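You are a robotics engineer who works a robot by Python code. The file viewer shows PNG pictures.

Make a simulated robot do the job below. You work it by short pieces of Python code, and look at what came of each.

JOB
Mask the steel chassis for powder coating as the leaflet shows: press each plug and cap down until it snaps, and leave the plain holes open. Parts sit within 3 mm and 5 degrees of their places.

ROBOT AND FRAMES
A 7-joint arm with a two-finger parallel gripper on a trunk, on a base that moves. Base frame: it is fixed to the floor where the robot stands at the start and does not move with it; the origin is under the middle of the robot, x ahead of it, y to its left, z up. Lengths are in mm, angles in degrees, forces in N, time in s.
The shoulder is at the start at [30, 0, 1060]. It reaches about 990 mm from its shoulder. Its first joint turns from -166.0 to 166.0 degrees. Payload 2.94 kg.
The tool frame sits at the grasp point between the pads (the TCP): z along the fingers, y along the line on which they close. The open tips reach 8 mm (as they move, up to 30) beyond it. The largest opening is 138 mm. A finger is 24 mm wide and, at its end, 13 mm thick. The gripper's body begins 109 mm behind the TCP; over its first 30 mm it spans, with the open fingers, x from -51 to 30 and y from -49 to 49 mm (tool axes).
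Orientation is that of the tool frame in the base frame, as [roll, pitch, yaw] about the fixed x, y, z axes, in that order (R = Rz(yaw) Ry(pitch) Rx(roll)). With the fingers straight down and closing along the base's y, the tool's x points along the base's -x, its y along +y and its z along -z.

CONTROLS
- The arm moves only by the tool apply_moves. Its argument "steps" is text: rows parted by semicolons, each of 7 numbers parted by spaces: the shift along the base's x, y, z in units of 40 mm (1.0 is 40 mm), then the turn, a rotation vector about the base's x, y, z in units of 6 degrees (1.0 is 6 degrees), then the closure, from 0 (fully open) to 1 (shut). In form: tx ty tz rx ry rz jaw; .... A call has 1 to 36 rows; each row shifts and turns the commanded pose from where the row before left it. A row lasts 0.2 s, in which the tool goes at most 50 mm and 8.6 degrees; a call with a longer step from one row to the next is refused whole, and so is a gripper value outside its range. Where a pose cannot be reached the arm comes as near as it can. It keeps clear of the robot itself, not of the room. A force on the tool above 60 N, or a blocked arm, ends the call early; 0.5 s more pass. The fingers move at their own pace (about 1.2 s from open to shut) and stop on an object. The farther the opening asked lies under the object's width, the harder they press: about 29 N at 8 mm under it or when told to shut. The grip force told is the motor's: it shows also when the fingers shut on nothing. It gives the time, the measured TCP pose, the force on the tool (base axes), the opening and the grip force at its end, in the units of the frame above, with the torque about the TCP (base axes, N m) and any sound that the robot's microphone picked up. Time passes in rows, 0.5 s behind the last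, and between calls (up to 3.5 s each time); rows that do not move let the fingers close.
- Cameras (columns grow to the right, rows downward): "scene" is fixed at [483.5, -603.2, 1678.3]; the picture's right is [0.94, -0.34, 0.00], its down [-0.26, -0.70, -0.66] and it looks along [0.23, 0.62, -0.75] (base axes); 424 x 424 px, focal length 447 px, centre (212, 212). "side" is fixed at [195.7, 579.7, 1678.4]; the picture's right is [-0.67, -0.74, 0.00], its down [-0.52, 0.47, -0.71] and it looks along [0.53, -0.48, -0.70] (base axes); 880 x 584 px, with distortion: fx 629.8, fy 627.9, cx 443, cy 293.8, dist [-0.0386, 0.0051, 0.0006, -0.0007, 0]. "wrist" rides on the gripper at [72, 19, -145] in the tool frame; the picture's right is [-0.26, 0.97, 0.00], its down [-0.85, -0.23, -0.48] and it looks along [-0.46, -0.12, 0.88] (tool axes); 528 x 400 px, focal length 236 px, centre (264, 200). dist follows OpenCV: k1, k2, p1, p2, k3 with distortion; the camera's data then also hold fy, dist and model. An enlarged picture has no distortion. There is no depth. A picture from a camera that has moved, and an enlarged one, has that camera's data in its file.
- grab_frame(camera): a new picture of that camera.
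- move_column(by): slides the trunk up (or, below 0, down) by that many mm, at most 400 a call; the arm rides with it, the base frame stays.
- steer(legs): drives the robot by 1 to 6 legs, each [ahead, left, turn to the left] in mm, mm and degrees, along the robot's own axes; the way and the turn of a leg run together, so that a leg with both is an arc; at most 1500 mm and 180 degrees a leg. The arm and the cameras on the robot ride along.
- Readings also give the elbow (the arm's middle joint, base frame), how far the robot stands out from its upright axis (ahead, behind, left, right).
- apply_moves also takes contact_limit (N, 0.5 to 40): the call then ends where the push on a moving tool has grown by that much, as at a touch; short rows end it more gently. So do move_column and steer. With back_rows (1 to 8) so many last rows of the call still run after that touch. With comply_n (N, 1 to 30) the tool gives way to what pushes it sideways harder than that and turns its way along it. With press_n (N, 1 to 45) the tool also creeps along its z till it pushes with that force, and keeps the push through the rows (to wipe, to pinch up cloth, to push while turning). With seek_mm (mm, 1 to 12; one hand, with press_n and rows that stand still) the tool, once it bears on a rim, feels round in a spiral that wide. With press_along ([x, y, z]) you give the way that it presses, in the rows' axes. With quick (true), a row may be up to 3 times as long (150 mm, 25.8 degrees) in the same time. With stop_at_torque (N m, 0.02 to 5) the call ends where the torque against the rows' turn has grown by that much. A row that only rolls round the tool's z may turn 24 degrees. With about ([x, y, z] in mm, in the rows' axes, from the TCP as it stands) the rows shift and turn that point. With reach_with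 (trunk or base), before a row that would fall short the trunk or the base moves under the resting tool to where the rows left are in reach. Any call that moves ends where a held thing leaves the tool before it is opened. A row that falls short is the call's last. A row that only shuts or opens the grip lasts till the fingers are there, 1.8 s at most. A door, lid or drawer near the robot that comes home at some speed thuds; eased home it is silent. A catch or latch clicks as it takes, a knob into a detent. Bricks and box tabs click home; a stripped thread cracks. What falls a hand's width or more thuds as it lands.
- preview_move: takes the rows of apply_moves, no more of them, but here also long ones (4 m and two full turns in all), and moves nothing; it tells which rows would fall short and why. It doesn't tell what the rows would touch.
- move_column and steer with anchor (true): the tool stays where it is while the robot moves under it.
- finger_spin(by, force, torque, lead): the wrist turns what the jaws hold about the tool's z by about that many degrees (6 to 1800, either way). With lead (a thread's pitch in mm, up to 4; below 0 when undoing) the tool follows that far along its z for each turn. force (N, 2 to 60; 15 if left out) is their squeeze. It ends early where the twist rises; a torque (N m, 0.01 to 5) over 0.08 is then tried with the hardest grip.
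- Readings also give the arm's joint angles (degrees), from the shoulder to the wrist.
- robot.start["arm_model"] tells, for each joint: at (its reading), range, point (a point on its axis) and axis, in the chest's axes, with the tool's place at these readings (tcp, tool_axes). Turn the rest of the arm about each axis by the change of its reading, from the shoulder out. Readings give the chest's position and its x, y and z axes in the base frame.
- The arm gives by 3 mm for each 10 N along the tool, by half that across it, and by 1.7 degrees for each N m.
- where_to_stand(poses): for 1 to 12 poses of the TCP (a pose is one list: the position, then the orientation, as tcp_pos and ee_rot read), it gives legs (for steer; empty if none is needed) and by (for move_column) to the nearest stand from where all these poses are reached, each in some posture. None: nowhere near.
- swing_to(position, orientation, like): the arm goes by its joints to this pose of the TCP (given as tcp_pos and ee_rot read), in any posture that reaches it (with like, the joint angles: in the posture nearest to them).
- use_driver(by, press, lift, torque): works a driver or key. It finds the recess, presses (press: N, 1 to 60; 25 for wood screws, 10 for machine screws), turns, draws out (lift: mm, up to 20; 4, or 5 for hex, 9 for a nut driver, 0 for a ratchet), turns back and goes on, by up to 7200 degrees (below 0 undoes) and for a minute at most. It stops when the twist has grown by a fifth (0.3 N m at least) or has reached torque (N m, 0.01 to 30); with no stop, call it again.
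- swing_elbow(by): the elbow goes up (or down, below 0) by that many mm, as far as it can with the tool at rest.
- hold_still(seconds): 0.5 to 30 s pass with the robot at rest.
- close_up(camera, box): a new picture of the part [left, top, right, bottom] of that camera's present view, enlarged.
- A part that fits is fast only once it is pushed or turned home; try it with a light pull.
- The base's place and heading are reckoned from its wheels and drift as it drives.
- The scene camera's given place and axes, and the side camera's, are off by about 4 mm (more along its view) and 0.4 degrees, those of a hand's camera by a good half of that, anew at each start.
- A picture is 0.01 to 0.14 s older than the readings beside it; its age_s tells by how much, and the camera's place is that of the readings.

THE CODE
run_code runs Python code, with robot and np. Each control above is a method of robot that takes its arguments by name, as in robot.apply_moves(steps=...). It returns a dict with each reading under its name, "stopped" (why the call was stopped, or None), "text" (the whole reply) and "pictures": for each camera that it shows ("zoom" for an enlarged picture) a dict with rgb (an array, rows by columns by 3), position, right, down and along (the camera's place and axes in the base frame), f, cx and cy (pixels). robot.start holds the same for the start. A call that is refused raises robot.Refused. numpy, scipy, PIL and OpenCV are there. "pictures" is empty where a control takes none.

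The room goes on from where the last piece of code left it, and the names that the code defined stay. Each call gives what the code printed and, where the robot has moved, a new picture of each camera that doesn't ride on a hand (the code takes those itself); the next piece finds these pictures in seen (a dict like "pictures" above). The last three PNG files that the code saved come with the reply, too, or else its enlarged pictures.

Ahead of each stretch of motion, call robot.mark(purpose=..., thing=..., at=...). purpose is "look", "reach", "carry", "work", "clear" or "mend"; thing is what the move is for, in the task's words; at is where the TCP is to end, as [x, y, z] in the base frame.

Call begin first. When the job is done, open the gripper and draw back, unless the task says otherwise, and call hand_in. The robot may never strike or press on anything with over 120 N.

Request:
begin()

```text
The code runs in /workdir/runs/start0.
clock: 0.0
tcp_pos: [419.7, -171.4, 1081.4]
ee_rot: [180.0, 0.0, -179.9]
ft_force: [0.5, 0.5, -0.1]
ft_torque: [0.0, -0.01, -0.02]
opening: 138.2
gripper_force: 0.0
joint angles: [-0.8, 8.0, -27.3, 98.2, 3.8, 74.7, -27.3]
elbow: [111.3, -13.7, 1412.5]
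trunk travel left (down, up): [-280.0, 174.0]
robot x, y, heading: [2.9, -1.3, 0.0]
stands out: [471.0, 283.0, 283.0, 283.0]
chest position: [-0.5, -0.5, 1059.3]
chest axes: [[1.0, 0.0, 0.0], [0.0, 1.0, 0.0], [0.0, 0.0, 1.0]]
at 0 s; pictures: scene, side
```

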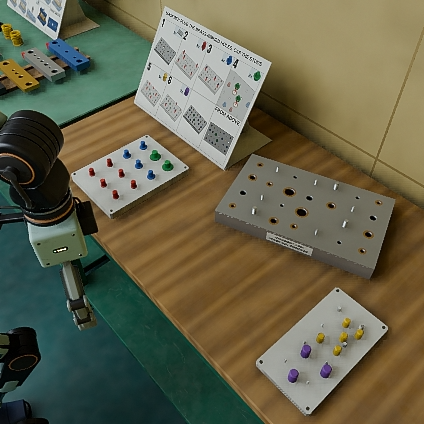

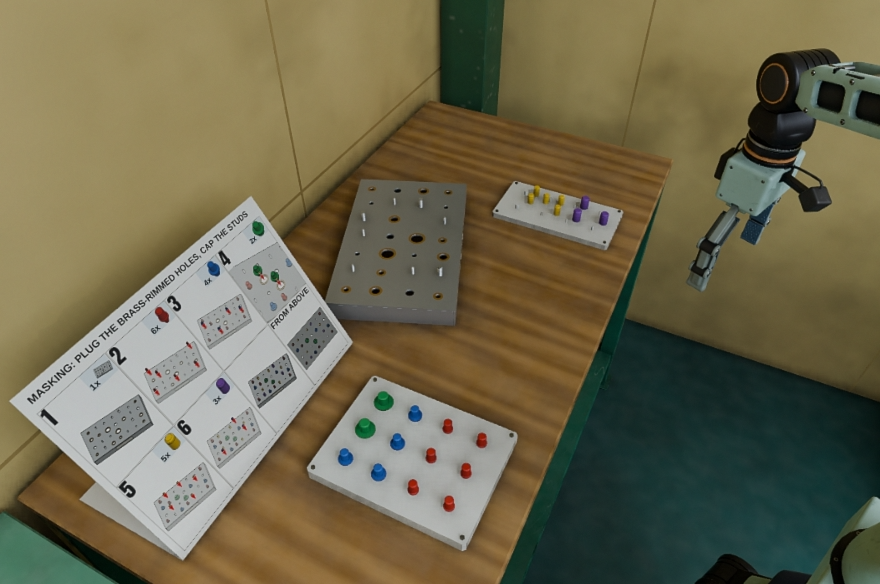

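```python
import json
from PIL import Image
print(robot.start.keys())
print(robot.start['arm_model'])
def zoom(cam,box,name):
    r=robot.close_up(camera=cam,box=box)
    p=r['pictures']['zoom']
    Image.fromarray(p['rgb']).save(name+'.png')
    print(name,p['rgb'].shape,{k:v for k,v in p.items() if k!='rgb'})
    return p
z1=zoom('side',[0,190,370,560],'a1')
z2=zoom('scene',[125,0,295,170],'a2')
z3=zoom('side',[320,170,480,330],'a3')
```

```text
dict_keys(['stopped', 'text', 'clock', 'tcp_pos', 'ee_rot', 'ft_force', 'ft_torque', 'opening', 'gripper_force', 'joint angles', 'elbow', 'trunk travel left (down, up)', 'robot x, y, heading', 'stands out', 'chest position', 'chest axes', 'pictures', 'arm_model'])
{'at': [-0.85, 8.02, -27.35, 98.16, 3.81, 74.73, -27.28], 'range': [[-164.0, 164.0], [-84.0, 118.0], [-147.0, 147.0], [2.0, 147.0], [-164.0, 164.0], [-115.0, 115.0], [-172.0, 172.0]], 'point': [[30.0, 0.0, -140.0], [30.0, 0.0, 0.0], [45.1, 0.2, 106.9], [110.5, -14.5, 352.2], [215.6, -66.1, 355.7], [419.7, -171.4, 293.1], [419.7, -171.4, 223.1]], 'axis': [[0.0, 0.0, -1.0], [-0.0148, 0.9999, 0.0], [0.1394, 0.0021, 0.9902], [0.4418, 0.8948, -0.0641], [0.8575, -0.4421, -0.2632], [0.4583, 0.8888, 0.0], [0.0002, -0.0001, -1.0]], 'slides': [False, False, False, False, False, False, False], 'tcp': [419.7, -171.4, 21.1], 'tool_axes': [[-1.0, -0.0001, -0.0002], [-0.0001, 1.0, -0.0001], [0.0002, -0.0001, -1.0]]}
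a1 (580, 880, 3) {'position': array([ 195.7,  579.7, 1678.4]), 'right': array([-0.6702, -0.7422,  0.    ]), 'down': array([-0.5217,  0.4711, -0.7113]), 'along': array([ 0.5279, -0.4767, -0.7029]), 'f': 963.5, 'cx': 708.4, 'cy': 162.5, 'age_s': 0.045}
a2 (424, 424, 3) {'position': array([ 483.5, -603.2, 1678.3]), 'right': array([ 0.9396, -0.3423,  0.    ]), 'down': array([-0.256 , -0.7027, -0.6639]), 'along': array([ 0.2273,  0.6238, -0.7479]), 'f': 1114.9, 'cx': 217.0, 'cy': 528.8, 'age_s': 0.048}
a3 (580, 880, 3) {'position': array([ 195.7,  579.7, 1678.4]), 'right': array([-0.6702, -0.7422,  0.    ]), 'down': array([-0.5217,  0.4711, -0.7113]), 'along': array([ 0.5279, -0.4767, -0.7029]), 'f': 2271.0, 'cx': 595.4, 'cy': 449.1, 'age_s': 0.045}
at 0 s; pictures: a1.png, a2.png, a3.png
```

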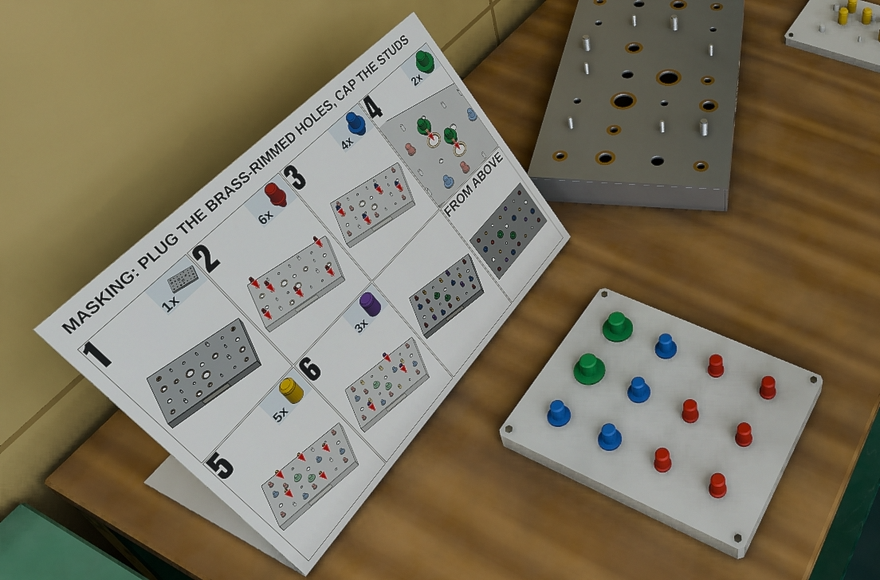

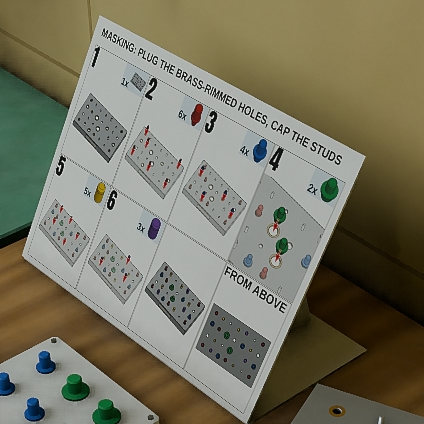

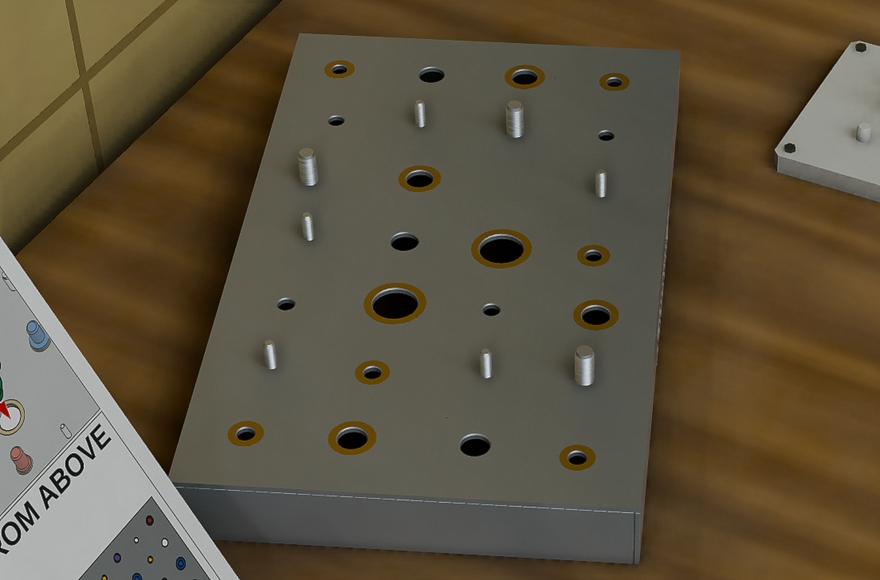

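```python
z4=zoom('side',[300,365,525,555],'a1')
z5=zoom('side',[485,165,630,260],'a2')
z6=zoom('scene',[250,280,395,425],'a3')
```

```text
a1 (580, 880, 3) {'position': array([ 195.7,  579.7, 1678.4]), 'right': array([-0.6702, -0.7422,  0.    ]), 'down': array([-0.5217,  0.4711, -0.7113]), 'along': array([ 0.5279, -0.4767, -0.7029]), 'f': 1898.0, 'cx': 532.3, 'cy': -215.2, 'age_s': 0.045}
a2 (580, 880, 3) {'position': array([ 195.7,  579.7, 1678.4]), 'right': array([-0.6702, -0.7422,  0.    ]), 'down': array([-0.5217,  0.4711, -0.7113]), 'along': array([ 0.5279, -0.4767, -0.7029]), 'f': 3794.2, 'cx': -253.3, 'cy': 783.6, 'age_s': 0.045}
Traceback (most recent call last):
  File "code2", line 3, in <module>
    z6=zoom('scene',[250,280,395,425],'a3')
  File "code1", line 6, in zoom
    r=robot.close_up(camera=cam,box=box)
Refused: 425 is not a number from 0 to 424
at 0 s; pictures: a1.png, a2.png
```

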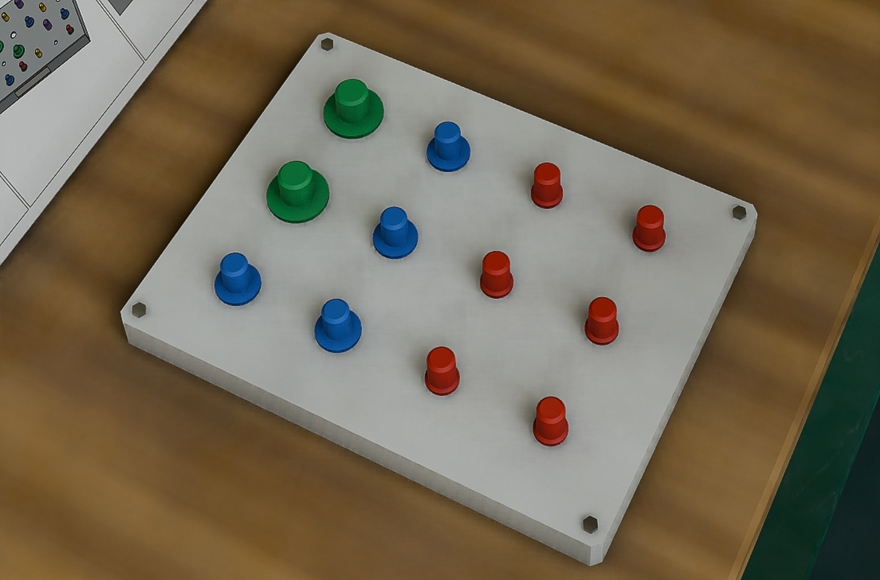

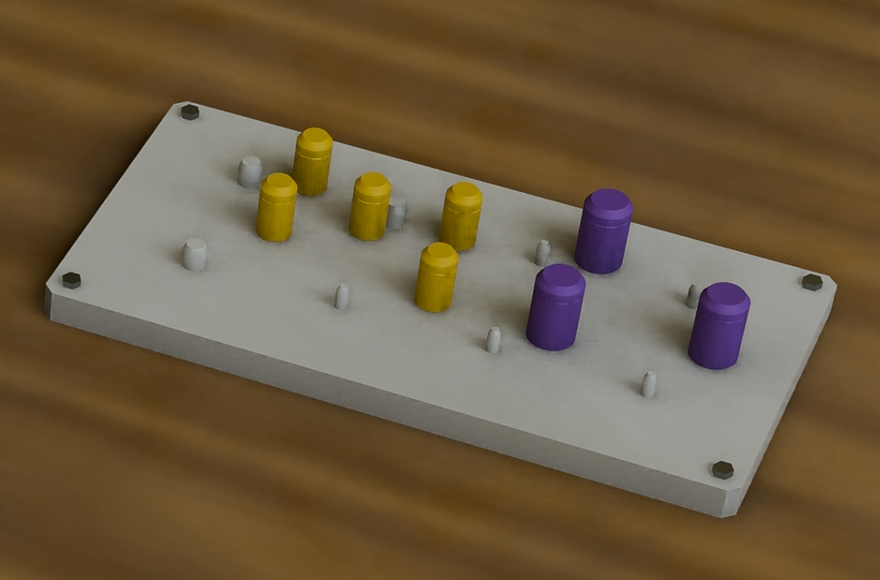

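```python
z7=zoom('scene',[210,125,400,315],'a1')
z8=zoom('side',[130,280,280,410],'a2')
z9=zoom('side',[140,390,290,540],'a3')
```

```text
a1 (424, 424, 3) {'position': array([ 483.5, -603.2, 1678.3]), 'right': array([ 0.9396, -0.3423,  0.    ]), 'down': array([-0.256 , -0.7027, -0.6639]), 'along': array([ 0.2273,  0.6238, -0.7479]), 'f': 997.6, 'cx': 4.5, 'cy': 194.1, 'age_s': 0.048}
a2 (580, 880, 3) {'position': array([ 195.7,  579.7, 1678.4]), 'right': array([-0.6702, -0.7422,  0.    ]), 'down': array([-0.5217,  0.4711, -0.7113]), 'along': array([ 0.5279, -0.4767, -0.7029]), 'f': 2776.2, 'cx': 1496.2, 'cy': 62.1, 'age_s': 0.045}
a3 (580, 880, 3) {'position': array([ 195.7,  579.7, 1678.4]), 'right': array([-0.6702, -0.7422,  0.    ]), 'down': array([-0.5217,  0.4711, -0.7113]), 'along': array([ 0.5279, -0.4767, -0.7029]), 'f': 2382.9, 'cx': 1310.7, 'cy': -366.1, 'age_s': 0.045}
at 0 s; pictures: a1.png, a2.png, a3.png
```

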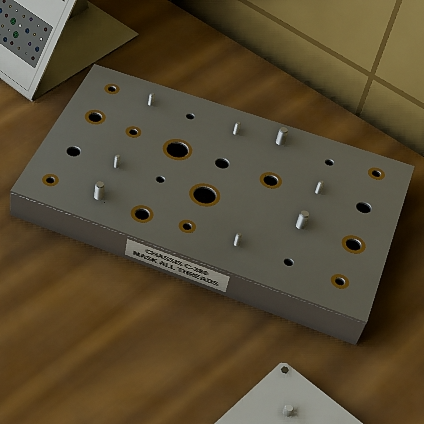

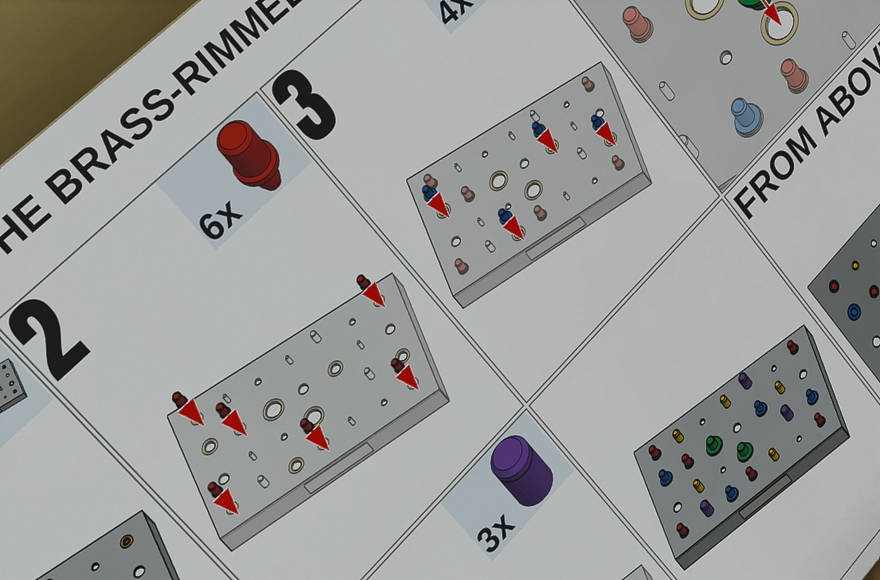

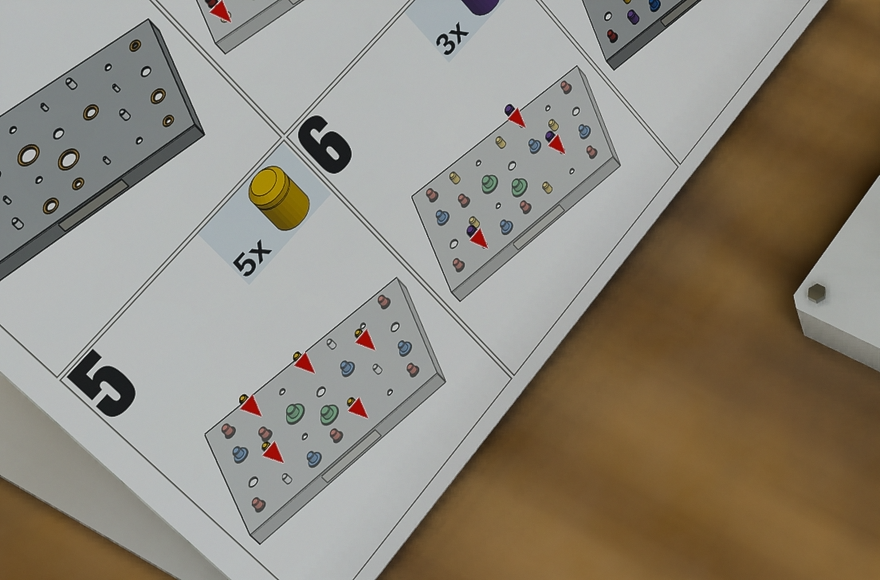

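```python
z10=zoom('scene',[255,210,325,280],'a1')
z11=zoom('side',[230,300,350,415],'a2')
w=robot.grab_frame(camera='wrist')['pictures']['wrist'];Image.fromarray(w['rgb']).save('a3.png');print({k:v for k,v in w.items() if k!='rgb'})
```

```text
a1 (424, 424, 3) {'position': array([ 483.5, -603.2, 1678.3]), 'right': array([ 0.9396, -0.3423,  0.    ]), 'down': array([-0.256 , -0.7027, -0.6639]), 'along': array([ 0.2273,  0.6238, -0.7479]), 'f': 2707.7, 'cx': -260.5, 'cy': 12.1, 'age_s': 0.048}
a2 (580, 880, 3) {'position': array([ 195.7,  579.7, 1678.4]), 'right': array([-0.6702, -0.7422,  0.    ]), 'down': array([-0.5217,  0.4711, -0.7113]), 'along': array([ 0.5279, -0.4767, -0.7029]), 'f': 3151.9, 'cx': 1208.3, 'cy': -31.2, 'age_s': 0.045}
{'position': array([ 348.3, -152.5, 1228.5]), 'right': array([ 2.614e-01,  9.652e-01, -2.000e-04]), 'down': array([ 0.8488, -0.2298,  0.4762]), 'along': array([ 0.4596, -0.1247, -0.8793]), 'f': 236.4, 'cx': 264.0, 'cy': 200.0, 'age_s': 0.041}
at 0 s; pictures: a1.png, a2.png, a3.png
```

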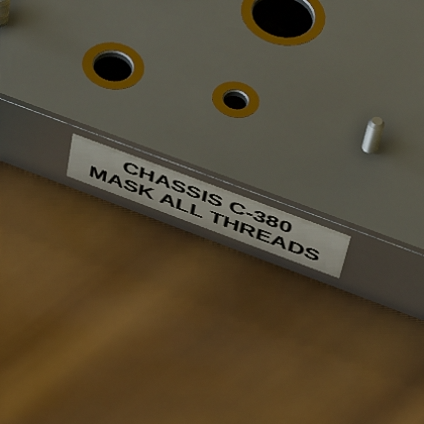

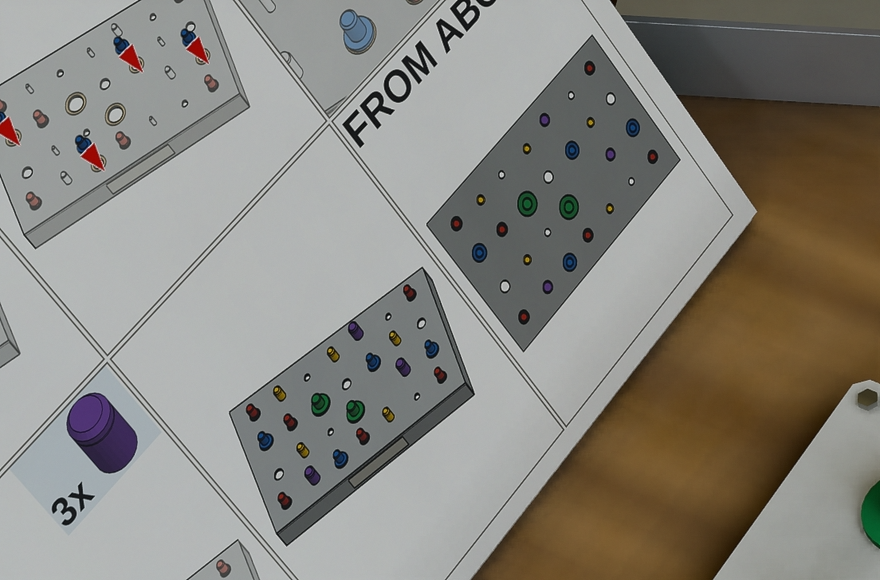

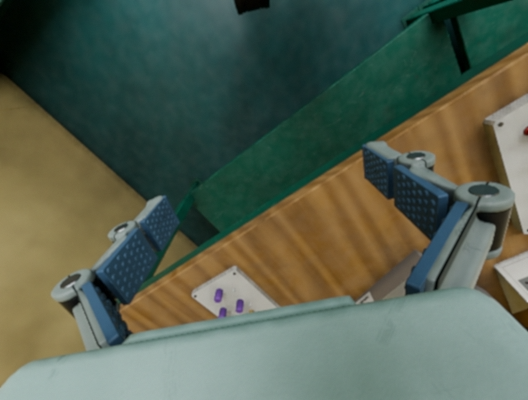

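```python
import cv2
from scipy.spatial.transform import Rotation as Rot
from scipy.optimize import least_squares
np.set_printoptions(precision=2,suppress=True,linewidth=160)
def ray(p,u,v):
    d=np.array(p['along'])+np.array(p['right'])*(u-p['cx'])/p['f']+np.array(p['down'])*(v-p['cy'])/p['f']
    return np.array(p['position'],float),d/np.linalg.norm(d)
def proj(p,X):
    X=np.asarray(X,float)-p['position']
    z=X@p['along']
    return np.stack([p['cx']+p['f']*(X@p['right'])/z,p['cy']+p['f']*(X@p['down'])/z],-1)
def tri(rays):
    A=np.zeros((3,3));b=np.zeros(3)
    for o,d in rays:
        M=np.eye(3)-np.outer(d,d);A+=M;b+=M@o
    X=np.linalg.solve(A,b)
    return X,[np.linalg.norm(np.cross(X-o,d)) for o,d in rays]
def onz(p,u,v,z):
    o,d=ray(p,u,v);return o+d*(z-o[2])/d[2]
H={'r0':((50,180),(577,457)),'r1':((112,89),(245,433)),'r2':((133,132),(372,372)),'r3':((187,227),(593,255)),'r4':((340,282),(614,82)),'r5':((376,174),(339,69)),
'b0':((95,117),(352,438)),'b1':((142,214),(596,315)),'b2':((270,180),(419,178)),'b3':((353,244),(524,76)),
'g0':((177,150),(395,303)),'g1':((204,195),(501,248)),
'o0':((73,151),(475,444)),'o1':((160,179),(491,309)),'o2':((190,116),(286,303)),'o3':((222,163),(404,241)),'o4':((288,262),(606,135)),'o5':((329,162),(336,120)),'o6':((363,207),(431,74)),
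'Y0':((117,157),(486,352)),'Y1':((151,95),(269,343)),'Y2':((237,124),(307,215)),'Y3':((238,235),(601,174)),'Y4':((320,182),(420,102)),
'P0':((99,185),(584,351)),'P1':((284,130),(307,152)),'P2':((304,213),(515,105))}
H0={}
for k,(a,b) in H.items():
    X,e=tri([ray(z7,*a),ray(z3,*b)]);H0[k]=X;print(k,X,np.round(e,1))
z6=zoom('scene',[250,279,395,424],'a1')
z12=zoom('scene',[65,115,195,245],'a2')
print(robot.start['pictures']['side'].keys())
```

```text
r0 [780.66  57.92 892.75] [5.8 5.8]
r1 [902.88 168.49 891.91] [6.4 6.4]
r2 [895.52  94.74 892.45] [6.3 6.3]
r3 [889.03 -50.45 892.68] [6.2 6.2]
r4 [ 997.82 -164.78  892.87] [6.1 6.1]
r5 [1115.02  -52.62  892.65] [6.9 6.9]
b0 [864.96 131.41 892.2 ] [6. 6.]
b1 [852.49 -19.16 892.76] [5.6 5.6]
b2 [1002.33  -22.15  893.36] [6.5 6.5]
b3 [1036.2  -128.42  893.82] [6.4 6.4]
g0 [929.4   52.87 892.32] [6.5 6.5]
g1 [925.97 -17.15 893.  ] [6.4 6.4]
o0 [820.49  89.45 893.01] [6. 6.]
o1 [891.85  18.99 893.23] [6. 6.]
o2 [967.07  95.81 892.96] [6.4 6.4]
o3 [965.96  17.87 892.81] [6.2 6.2]
o4 [ 962.27 -126.18  893.63] [6.1 6.1]
o5 [1076.25  -20.56  893.2 ] [6.5 6.5]
o6 [1074.12  -89.1   893.65] [6.6 6.6]
Y0 [855.33  52.35 907.71] [6.2 6.2]
Y1 [932.95 129.51 907.4 ] [7. 7.]
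Y2 [1001.78   53.96  907.85] [7. 7.]
Y3 [924.33 -87.83 907.68] [5.9 5.9]
Y4 [1039.79  -54.12  909.18] [6.6 6.6]
P0 [819.25  18.29 911.98] [6.3 6.3]
P1 [1041.89   23.87  912.4 ] [6.5 6.5]
P2 [997.92 -88.9  913.43] [6. 6.]
a1 (424, 424, 3) {'position': array([ 483.5, -603.2, 1678.3]), 'right': array([ 0.94, -0.34,  0.  ]), 'down': array([-0.26, -0.7 , -0.66]), 'along': array([ 0.23,  0.62, -0.75]), 'f': 1307.2, 'cx': -111.1, 'cy': -195.9, 'age_s': 0.048}
a2 (424, 424, 3) {'position': array([ 483.5, -603.2, 1678.3]), 'right': array([ 0.94, -0.34,  0.  ]), 'down': array([-0.26, -0.7 , -0.66]), 'along': array([ 0.23,  0.62, -0.75]), 'f': 1458.0, 'cx': 479.4, 'cy': 316.4, 'age_s': 0.048}
dict_keys(['position', 'right', 'down', 'along', 'f', 'cx', 'cy', 'fy', 'dist', 'model', 'age_s', 'rgb'])
at 0 s; pictures: a1.png, a2.png
```

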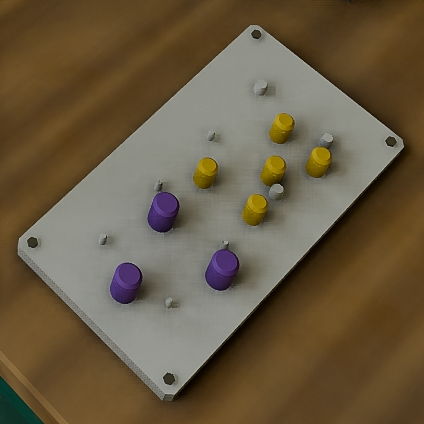

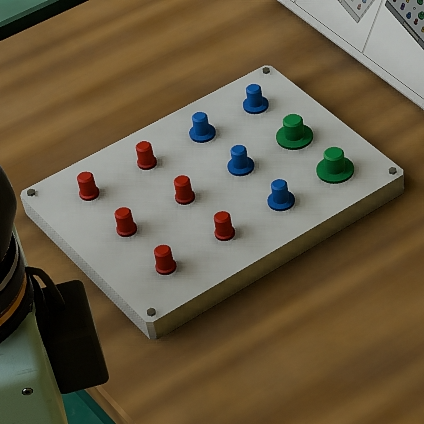

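```python
T={'R0':((86,177),(551,407)),'R1':((123,213),(603,306)),'R2':((163,250),(650,214)),'R3':((145,146),(441,356)),'R4':((183,181),(496,260)),'R5':((223,217),(547,172)),
'B0':((201,117),(336,309)),'B1':((239,150),(394,216)),'B2':((280,184),(447,130)),'B3':((254,88),(234,262)),'G0':((294,120),(295,172)),'G1':((335,153),(352,90)),
'ta':((31,193),(590,523)),'tb':((151,312),(739,212)),'tc':((392,171),(327,43)),'td':((266,70),(139,309))}
T0={}
for k,(a,b) in T.items():
    X,e=tri([ray(z12,*a),ray(z4,*b)]);T0[k]=X;print(k,X,np.round(e,1))
C={'CP0':((128,272),(724,296)),'CP1':((165,201),(561,277)),'CP2':((225,259),(608,201)),'CY0':((207,164),(439,251)),'CY1':((257,201),(463,191)),'CY2':((275,162),(372,181)),'CY3':((284,120),(278,182)),'CY4':((321,154),(314,136)),
'ca':((32,242),(723,468)),'cb':((169,378),(812,281)),'cc':((391,141),(190,110)),'cd':((256,34),(71,278))}
for k,(a,b) in C.items():
    X,e=tri([ray(z6,*a),ray(z5,*b)]);T0[k]=X;print(k,X,np.round(e,1))
X,e=tri([ray(z7,10,218),ray(z3,639,563)]);print('chassis bottom',X,e)
sc=robot.start['pictures']['scene'];sd=robot.start['pictures']['side']
for uv in [(62,130),(105,250),(265,423),(165,320)]:print(uv,onz(sc,*uv,X[2]))
for uv in [(672,160),(430,102),(20,497),(503,583)]:print(uv,onz(sd,*uv,X[2]))
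for a,b in [((157,8),(10,401)),((271,62),(251,197)),((224,169),(352,343)),((134,104),(183,559))]:print('leaf',tri([ray(sc,*a),ray(sd,*b)]))
za=zoom('side',[440,200,880,584],'a1')
zb=zoom('scene',[0,150,274,424],'a2')
```

```text
R0 [485.85 301.48 890.07] [4.7 4.7]
R1 [505.88 250.34 890.88] [5. 5.]
R2 [526.42 199.95 891.25] [4.7 4.7]
R3 [537.06 321.93 890.3 ] [4.8 4.8]
R4 [557.2  270.97 890.29] [5. 5.]
R5 [577.28 220.35 890.42] [4.9 4.9]
B0 [587.66 342.54 889.75] [5. 5.]
B1 [607.56 291.63 890.48] [5.2 5.2]
B2 [628.17 241.04 891.  ] [5.1 5.1]
B3 [638.11 363.3  890.7 ] [5.5 5.5]
G0 [658.87 312.03 890.81] [5.4 5.4]
G1 [678.91 261.19 891.12] [5.1 5.1]
ta [441.5  318.63 871.8 ] [5. 5.]
tb [505.72 157.89 873.13] [4.7 4.7]
tc [721.65 244.93 873.18] [6.1 6.1]
td [657.67 406.21 872.39] [5.7 5.7]
CP0 [ 733.02 -354.97  893.05] [4.4 4.4]
CP1 [ 776.15 -321.86  893.19] [4.7 4.7]
CP2 [ 792.99 -368.    893.21] [4.7 4.7]
CY0 [ 816.08 -306.78  888.89] [5.3 5.3]
CY1 [ 833.57 -340.05  888.61] [5.3 5.3]
CY2 [ 858.6  -320.56  888.69] [5.4 5.4]
CY3 [ 880.57 -295.99  888.13] [5.6 5.6]
CY4 [ 890.27 -325.74  888.51] [5.7 5.7]
ca [ 692.1  -308.79  868.77] [4.7 4.7]
cb [ 734.25 -413.45  869.04] [4.5 4.5]
cc [ 949.84 -326.83  868.6 ] [5.6 5.6]
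cd [ 907.93 -221.9   868.07] [5.8 5.8]
chassis bottom [735.62  56.33 850.68] [np.float64(6.855095570903155), np.float64(6.855095570903524)]
(62, 130) [429.25 543.59 850.68]
(105, 250) [463.56  61.5  850.68]
(265, 423) [ 653.4  -407.06  850.68]
(165, 320) [ 544.23 -156.72  850.68]
(672, 160) [ 788.3  -690.34  850.68]
(430, 102) [1388.25 -449.84  850.68]
(20, 497) [914.51 733.98 850.68]
(503, 583) [376.19 313.52 850.68]
leaf (array([ 782.58,  652.56, 1123.05]), [np.float64(13.481574204129235), np.float64(13.481574204129394)])
leaf (array([ 957.51,  275.06, 1116.09]), [np.float64(4.674122485396865), np.float64(4.674122485396781)])
leaf (array([821.61, 219.65, 857.14]), [np.float64(5.21614676021786), np.float64(5.216146760217875)])
leaf (array([666.89, 600.83, 854.73]), [np.float64(8.33366773497573), np.float64(8.333667734975657)])
a1 (580, 880, 3) {'position': array([ 195.7,  579.7, 1678.4]), 'right': array([-0.67, -0.74,  0.  ]), 'down': array([-0.52,  0.47, -0.71]), 'along': array([ 0.53, -0.48, -0.7 ]), 'f': 925.8, 'cx': 199.1, 'cy': 141.4, 'age_s': 0.045}
a2 (424, 424, 3) {'position': array([ 483.5, -603.2, 1678.3]), 'right': array([ 0.94, -0.34,  0.  ]), 'down': array([-0.26, -0.7 , -0.66]), 'along': array([ 0.23,  0.62, -0.75]), 'f': 691.7, 'cx': 328.1, 'cy': 95.9, 'age_s': 0.048}
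at 0 s; pictures: a1.png, a2.png
```

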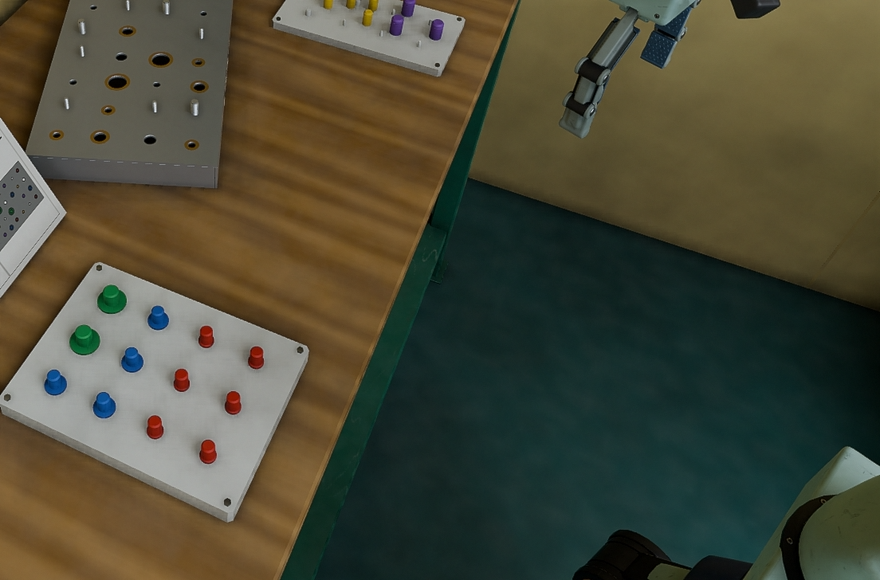

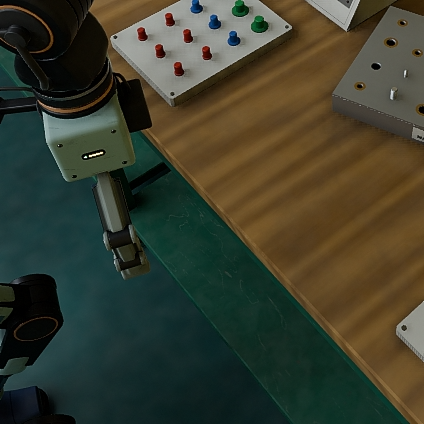

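```python
def P(x,z,yaw): return [float(x[0]),float(x[1]),z,180,0,yaw]
for yaw in [180,-158,-135]:
  for name,poses in [('all',[P(H0[k],905,yaw) for k in ['r0','r1','r4','r5']]+[P(T0[k],885,yaw) for k in ['R0','R2','B3','CP0','CY4']]+[P(H0['r5'],960,yaw)]),('r5',[P(H0['r5'],905,yaw)])]:
    r=robot.where_to_stand(poses=poses);print(yaw,name,r['text'])
print(robot.start['text'])
```

```text
180 all legs: None
by: None
180 r5 legs: None
by: None
-158 all legs: None
by: None
-158 r5 legs: None
by: None
-135 all legs: None
by: None
-135 r5 legs: None
by: None
clock: 0.0
tcp_pos: [419.7, -171.4, 1081.4]
ee_rot: [180.0, 0.0, -179.9]
ft_force: [0.5, 0.5, -0.1]
ft_torque: [0.0, -0.01, -0.02]
opening: 138.2
gripper_force: 0.0
joint angles: [-0.8, 8.0, -27.3, 98.2, 3.8, 74.7, -27.3]
elbow: [111.3, -13.7, 1412.5]
trunk travel left (down, up): [-280.0, 174.0]
robot x, y, heading: [2.9, -1.3, 0.0]
stands out: [471.0, 283.0, 283.0, 283.0]
chest position: [-0.5, -0.5, 1059.3]
chest axes: [[1.0, 0.0, 0.0], [0.0, 1.0, 0.0], [0.0, 0.0, 1.0]]
at 0 s; pictures: scene, side
```

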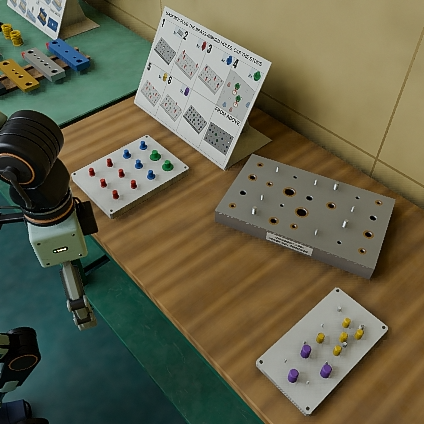

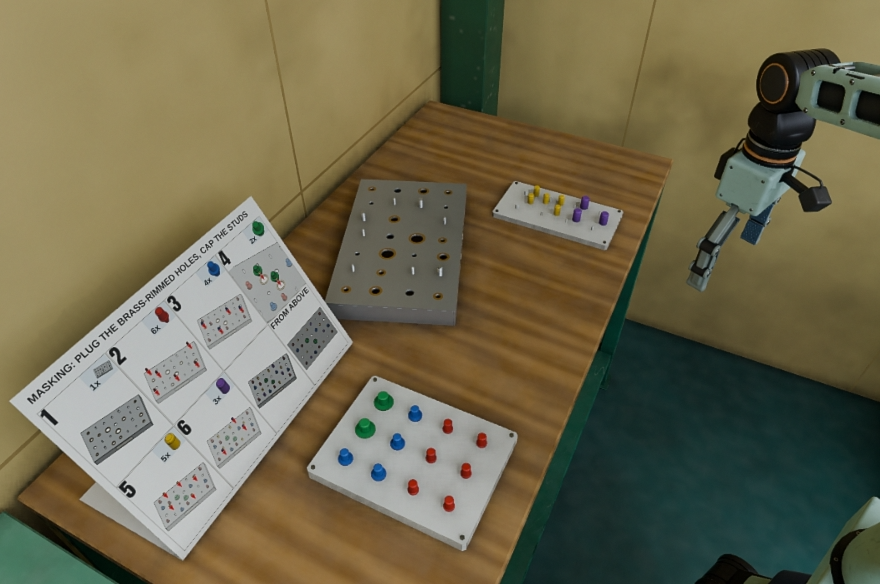

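```python
for k in ['r0','r1','r2','r3','r4','b2','b3','P1','Y4','r5']:
    r=robot.where_to_stand(poses=[P(H0[k],905,180)]);print(k,H0[k],r['text'].replace('\n',' '))
AM=robot.start['arm_model']
pts=np.array(AM['point']);print([np.linalg.norm(pts[i]-pts[j]) for i,j in [(1,3),(3,5),(1,5)]])
r=robot.preview_move(steps='7 4.3 -4.4 0 0 0 0; 1 0 0 0 0 0 0; 0.5 0 0 0 0 0 0; 0.5 0 0 0 0 0 0; 8.4 -1.3 0 0 0 0 0');print(r['text'])
za=zoom('scene',[0,230,194,424],'a1')
zb=zoom('side',[480,250,760,584],'a2')
zc=zoom('side',[680,450,880,584],'a3')
```

```text
r0 [780.66  57.92 892.75] legs: [[225.0, -150.0, 0.0]] by: 100.0
r1 [902.88 168.49 891.91] legs: None by: None
r2 [895.52  94.74 892.45] legs: None by: None
r3 [889.03 -50.45 892.68] legs: [[300.0, -300.0, 0.0]] by: 100.0
r4 [ 997.82 -164.78  892.87] legs: None by: None
b2 [1002.33  -22.15  893.36] legs: None by: None
b3 [1036.2  -128.42  893.82] legs: None by: None
P1 [1041.89   23.87  912.4 ] legs: None by: None
Y4 [1039.79  -54.12  909.18] legs: None by: None
r5 [1115.02  -52.62  892.65] legs: None by: None
[np.float64(361.5734226958613), np.float64(351.7315169273291), np.float64(516.8671589489895)]
would fall short: row 2, 3, 4, 5 (row 2: the arm is stretched; short by 5.0 mm and 0.0 degrees; no clear posture reaches the last pose from here; it does with the base 450.0 mm ahead and 0.0 to the left; with reach_with the robot looks for a place from which the rows are in reach)
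a1 (424, 424, 3) {'position': array([ 483.5, -603.2, 1678.3]), 'right': array([ 0.94, -0.34,  0.  ]), 'down': array([-0.26, -0.7 , -0.66]), 'along': array([ 0.23,  0.62, -0.75]), 'f': 977.0, 'cx': 463.3, 'cy': -39.3, 'age_s': 0.048}
a2 (580, 880, 3) {'position': array([ 195.7,  579.7, 1678.4]), 'right': array([-0.67, -0.74,  0.  ]), 'down': array([-0.52,  0.47, -0.71]), 'along': array([ 0.53, -0.48, -0.7 ]), 'f': 1073.1, 'cx': 133.3, 'cy': 75.7, 'age_s': 0.045}
a3 (580, 880, 3) {'position': array([ 195.7,  579.7, 1678.4]), 'right': array([-0.67, -0.74,  0.  ]), 'down': array([-0.52,  0.47, -0.71]), 'along': array([ 0.53, -0.48, -0.7 ]), 'f': 2597.4, 'cx': -978.6, 'cy': -651.0, 'age_s': 0.045}
at 0 s; pictures: scene, side, a1.png, a2.png, a3.png
```

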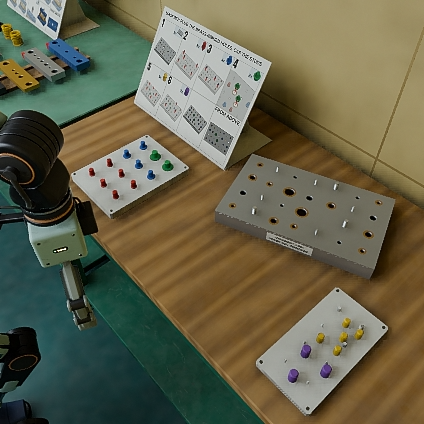

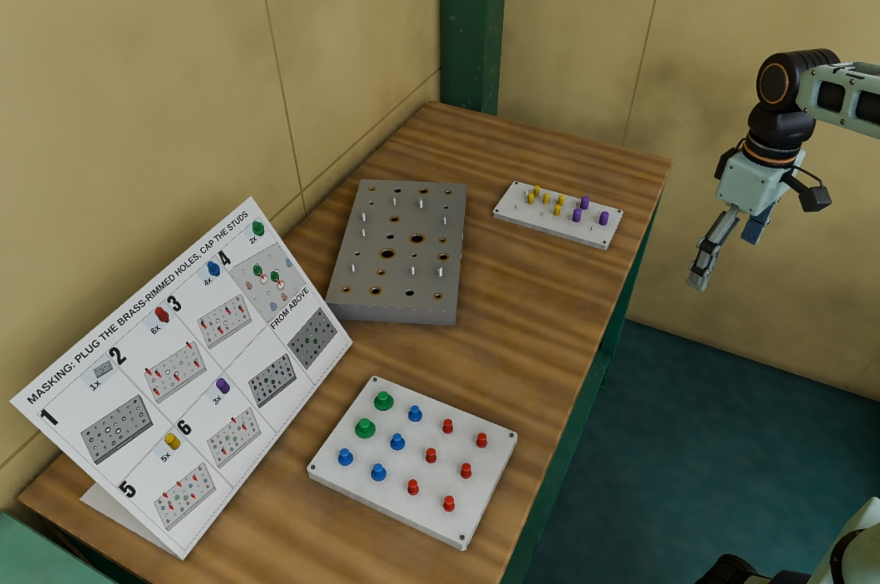

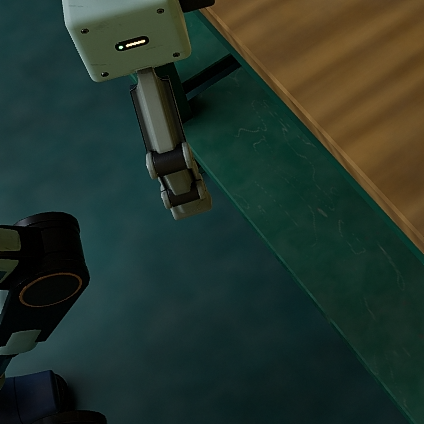

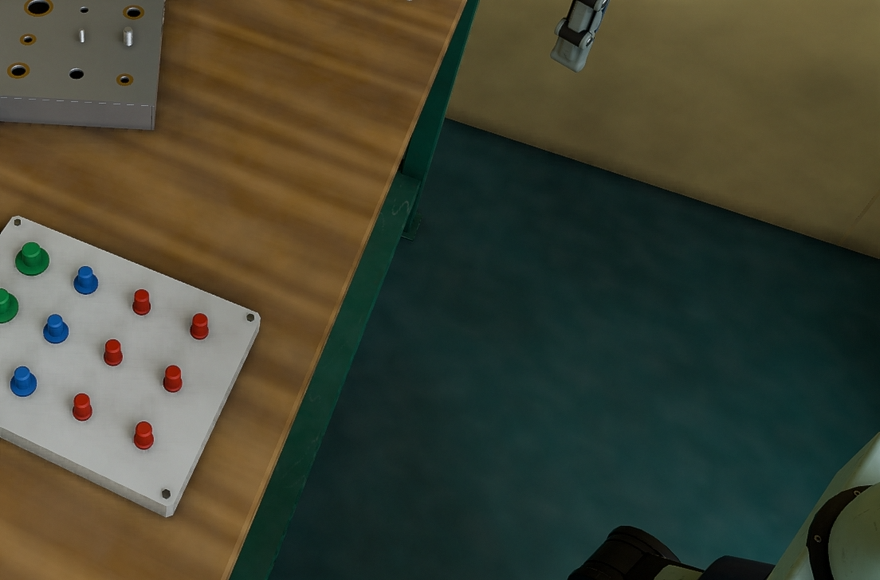

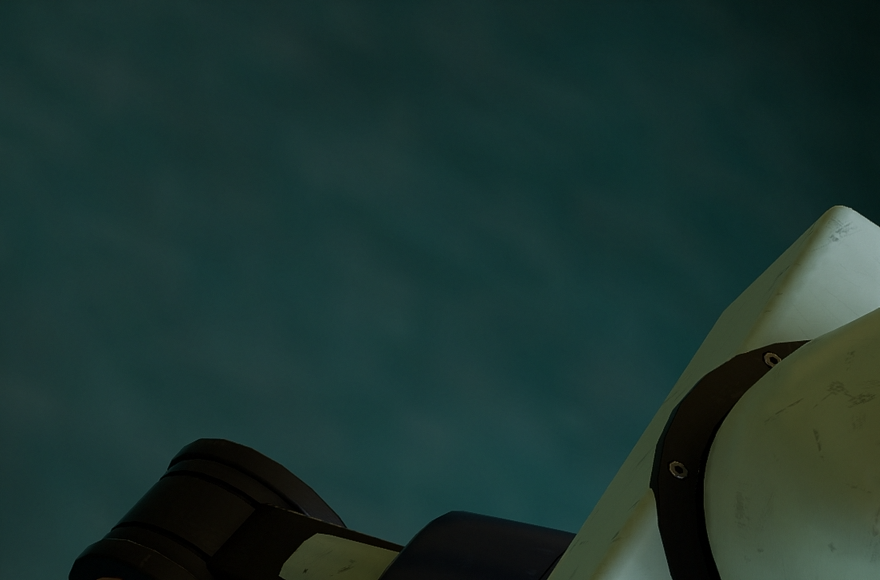

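```python
e1=onz(sd,672,160,851);
zc1=zoom('side',[620,130,720,200],'a1')
zc2=zoom('side',[560,320,660,400],'a2')
zc3=zoom('wrist',[100,0,528,300],'a3')
a=np.radians(22);n=np.array([np.cos(a),np.sin(a),0]);t=np.array([-np.sin(a),np.cos(a),0])
def nt(X): return np.array([X@n,X@t,X[2]])
print('edge side',nt(onz(zb,467,0,851)),nt(onz(zb,228,580,851)))
print('edge scene',nt(onz(za,205,8,851)),nt(onz(za,424,255,851)))
print('foot',nt(onz(zb,413,238,0)))
for z in [100,150,200,250,300,350]:
    print(z,nt(onz(zb,421,178,z)),nt(onz(zb,263,580,z)),nt(onz(za,200,165,z)),nt(onz(za,392,424,z)),nt(onz(w,200,183,z)),nt(onz(w,405,28,z)))
print('knee',tri([ray(za,48,245),ray(zc,190,520)]))
for k in H0: print(k,nt(H0[k]))
for k in T0: print(k,nt(T0[k]))
```

```text
a1 (580, 880, 3) {'position': array([ 195.7,  579.7, 1678.4]), 'right': array([-0.67, -0.74,  0.  ]), 'down': array([-0.52,  0.47, -0.71]), 'along': array([ 0.53, -0.48, -0.7 ]), 'f': 5100.6, 'cx': -1414.8, 'cy': 1346.0, 'age_s': 0.045}
a2 (580, 880, 3) {'position': array([ 195.7,  579.7, 1678.4]), 'right': array([-0.67, -0.74,  0.  ]), 'down': array([-0.52,  0.47, -0.71]), 'along': array([ 0.53, -0.48, -0.7 ]), 'f': 4527.9, 'cx': -766.2, 'cy': -189.5, 'age_s': 0.045}
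a3 (400, 528, 3) {'position': array([ 348.3, -152.5, 1228.5]), 'right': array([ 0.26,  0.97, -0.  ]), 'down': array([ 0.85, -0.23,  0.48]), 'along': array([ 0.46, -0.12, -0.88]), 'f': 291.6, 'cx': 202.3, 'cy': 246.7, 'age_s': 0.041}
edge side [ 465.62 -575.6   851.  ] [468.11 160.08 851.  ]
edge scene [459.66 -58.13 851.  ] [ 452.53 -432.5   851.  ]
foot [ 460.7  -898.56    0.  ]
100 [ 481.46 -962.57  100.  ] [ 486.56 -137.64  100.  ] [470.67 251.78 100.  ] [ 449.3  -326.65  100.  ] [ 470.28 -846.78  100.  ] [477.23 256.48 100.  ]
150 [ 478.84 -917.37  150.  ] [ 483.77 -118.58  150.  ] [462.8  220.35 150.  ] [ 442.1  -339.76  150.  ] [ 461.22 -821.3   150.  ] [467.87 233.07 150.  ]
200 [ 476.22 -872.17  200.  ] [480.99 -99.51 200.  ] [454.94 188.92 200.  ] [ 434.91 -352.86  200.  ] [ 452.16 -795.83  200.  ] [458.5  209.66 200.  ]
250 [ 473.59 -826.98  250.  ] [478.2  -80.45 250.  ] [447.07 157.48 250.  ] [ 427.72 -365.97  250.  ] [ 443.1  -770.36  250.  ] [449.13 186.25 250.  ]
300 [ 470.97 -781.78  300.  ] [475.41 -61.39 300.  ] [439.2  126.05 300.  ] [ 420.53 -379.08  300.  ] [ 434.04 -744.89  300.  ] [439.76 162.84 300.  ]
350 [ 468.34 -736.59  350.  ] [472.63 -42.32 350.  ] [431.34  94.62 350.  ] [ 413.34 -392.19  350.  ] [ 424.99 -719.42  350.  ] [430.4  139.43 350.  ]
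knee (array([203.4 ,  -2.59, 673.94]), [np.float64(16.86180987460731), np.float64(16.861809874607285)])
r0 [ 745.51 -238.73  892.75]
r1 [ 900.25 -182.    891.91]
r2 [ 865.8  -247.63  892.45]
r3 [ 805.39 -379.81  892.68]
r4 [ 863.44 -526.57  892.87]
r5 [1014.11 -466.48  892.65]
b0 [ 851.2  -202.17  892.2 ]
b1 [ 783.23 -337.11  892.76]
b2 [ 921.04 -396.02  893.36]
b3 [ 912.64 -507.24  893.82]
g0 [ 881.53 -299.14  892.32]
g1 [ 852.12 -362.78  893.  ]
o0 [ 794.25 -224.42  893.01]
o1 [ 834.02 -316.48  893.23]
o2 [ 932.54 -273.43  892.96]
o3 [ 902.31 -345.29  892.81]
o4 [ 844.93 -477.47  893.63]
o5 [ 990.18 -422.23  893.2 ]
o6 [ 962.53 -484.98  893.65]
Y0 [ 812.66 -271.87  907.71]
Y1 [ 913.53 -229.42  907.4 ]
Y2 [ 949.05 -325.24  907.85]
Y3 [ 824.12 -427.69  907.68]
Y4 [ 943.8  -439.69  909.18]
P0 [ 766.45 -289.94  911.98]
P1 [ 974.96 -368.17  912.4 ]
P2 [ 891.95 -456.25  913.43]
R0 [563.41  97.53 890.07]
R1 [562.82  42.6  890.88]
R2 [562.99 -11.81 891.25]
R3 [618.55  97.3  890.3 ]
R4 [618.13  42.5  890.29]
R5 [617.78 -11.95 890.42]
B0 [673.18  97.45 889.75]
B1 [672.57  42.79 890.48]
B2 [672.72 -11.83 891.  ]
B3 [727.74  97.81 890.7 ]
G0 [727.79  42.49 890.81]
G1 [727.32 -12.15 891.12]
ta [528.71 130.04 871.8 ]
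tb [528.04 -43.05 873.13]
tc [760.86 -43.24 873.18]
td [761.95 130.27 872.39]
CP0 [ 546.67 -603.72  893.05]
CP1 [ 599.06 -589.18  893.19]
CP2 [ 597.39 -638.26  893.21]
CY0 [ 641.73 -590.15  888.89]
CY1 [ 645.49 -627.55  888.61]
CY2 [ 675.99 -618.85  888.69]
CY3 [ 705.57 -604.31  888.13]
CY4 [ 703.41 -635.52  888.51]
ca [ 526.02 -545.57  868.77]
cb [ 525.91 -658.4   869.04]
cc [ 758.25 -658.85  868.6 ]
cd [ 758.7  -545.86  868.07]
at 0 s; pictures: a1.png, a2.png, a3.png
```

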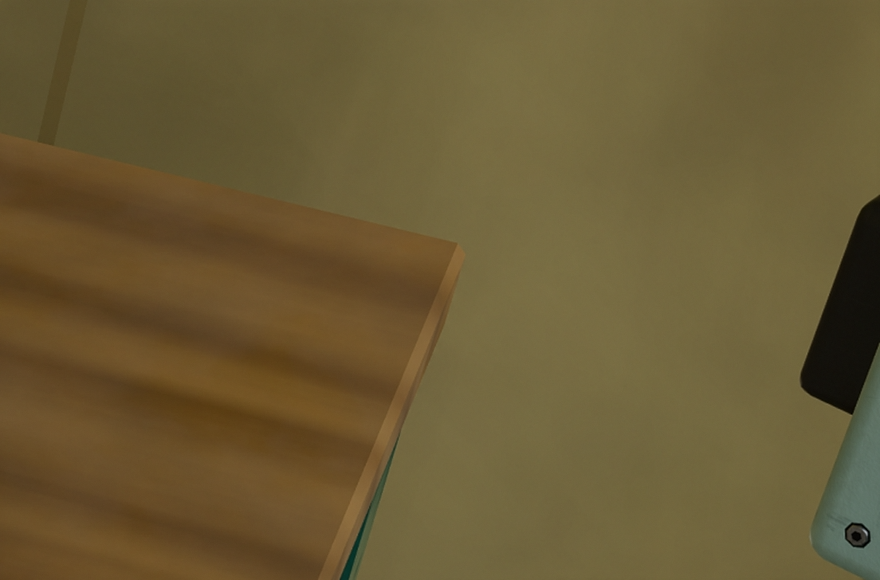

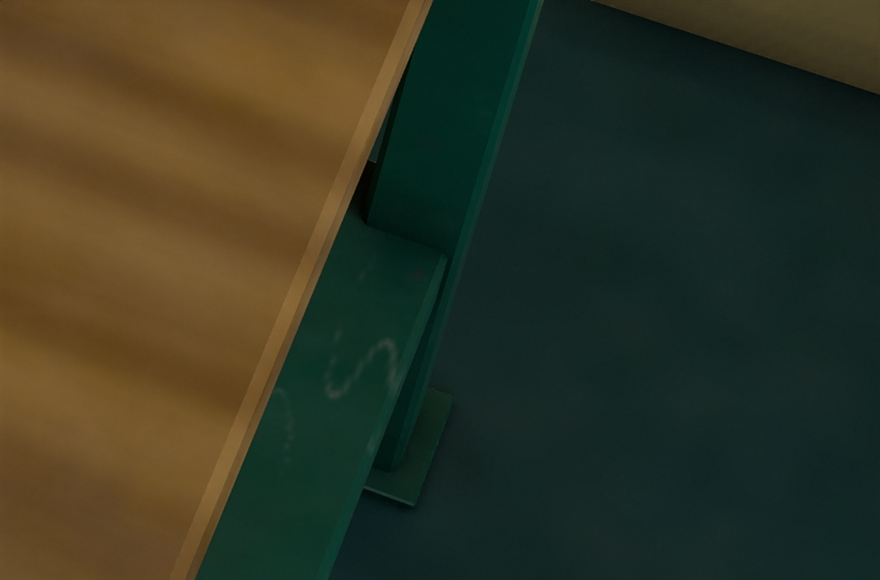

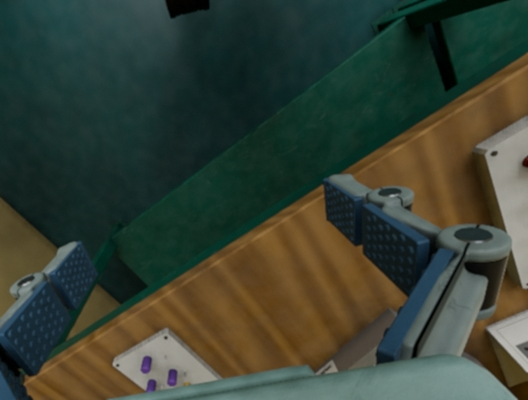

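```python
def bright(im,g=0.5): return (255*(im/255.)**g).astype(np.uint8)
def over(p,name,S=2):
    im=cv2.resize(bright(p['rgb']),None,fx=S,fy=S,interpolation=cv2.INTER_CUBIC)
    th=np.linspace(0,2*np.pi,200)
    for z,c in [(0,(255,0,0)),(250,(255,255,0))]:
        for q in proj(p,np.c_[283*np.cos(th),283*np.sin(th),z+0*th]):
            if np.abs(q).max()<3000: cv2.circle(im,tuple(int(v*S) for v in q),1,c,-1)
    Image.fromarray(im).save(name)
over(w,'a1.png');over(sc,'a2.png');over(sd,'a3.png',1)
```

```text
at 0 s; pictures: a1.png, a2.png, a3.png
```

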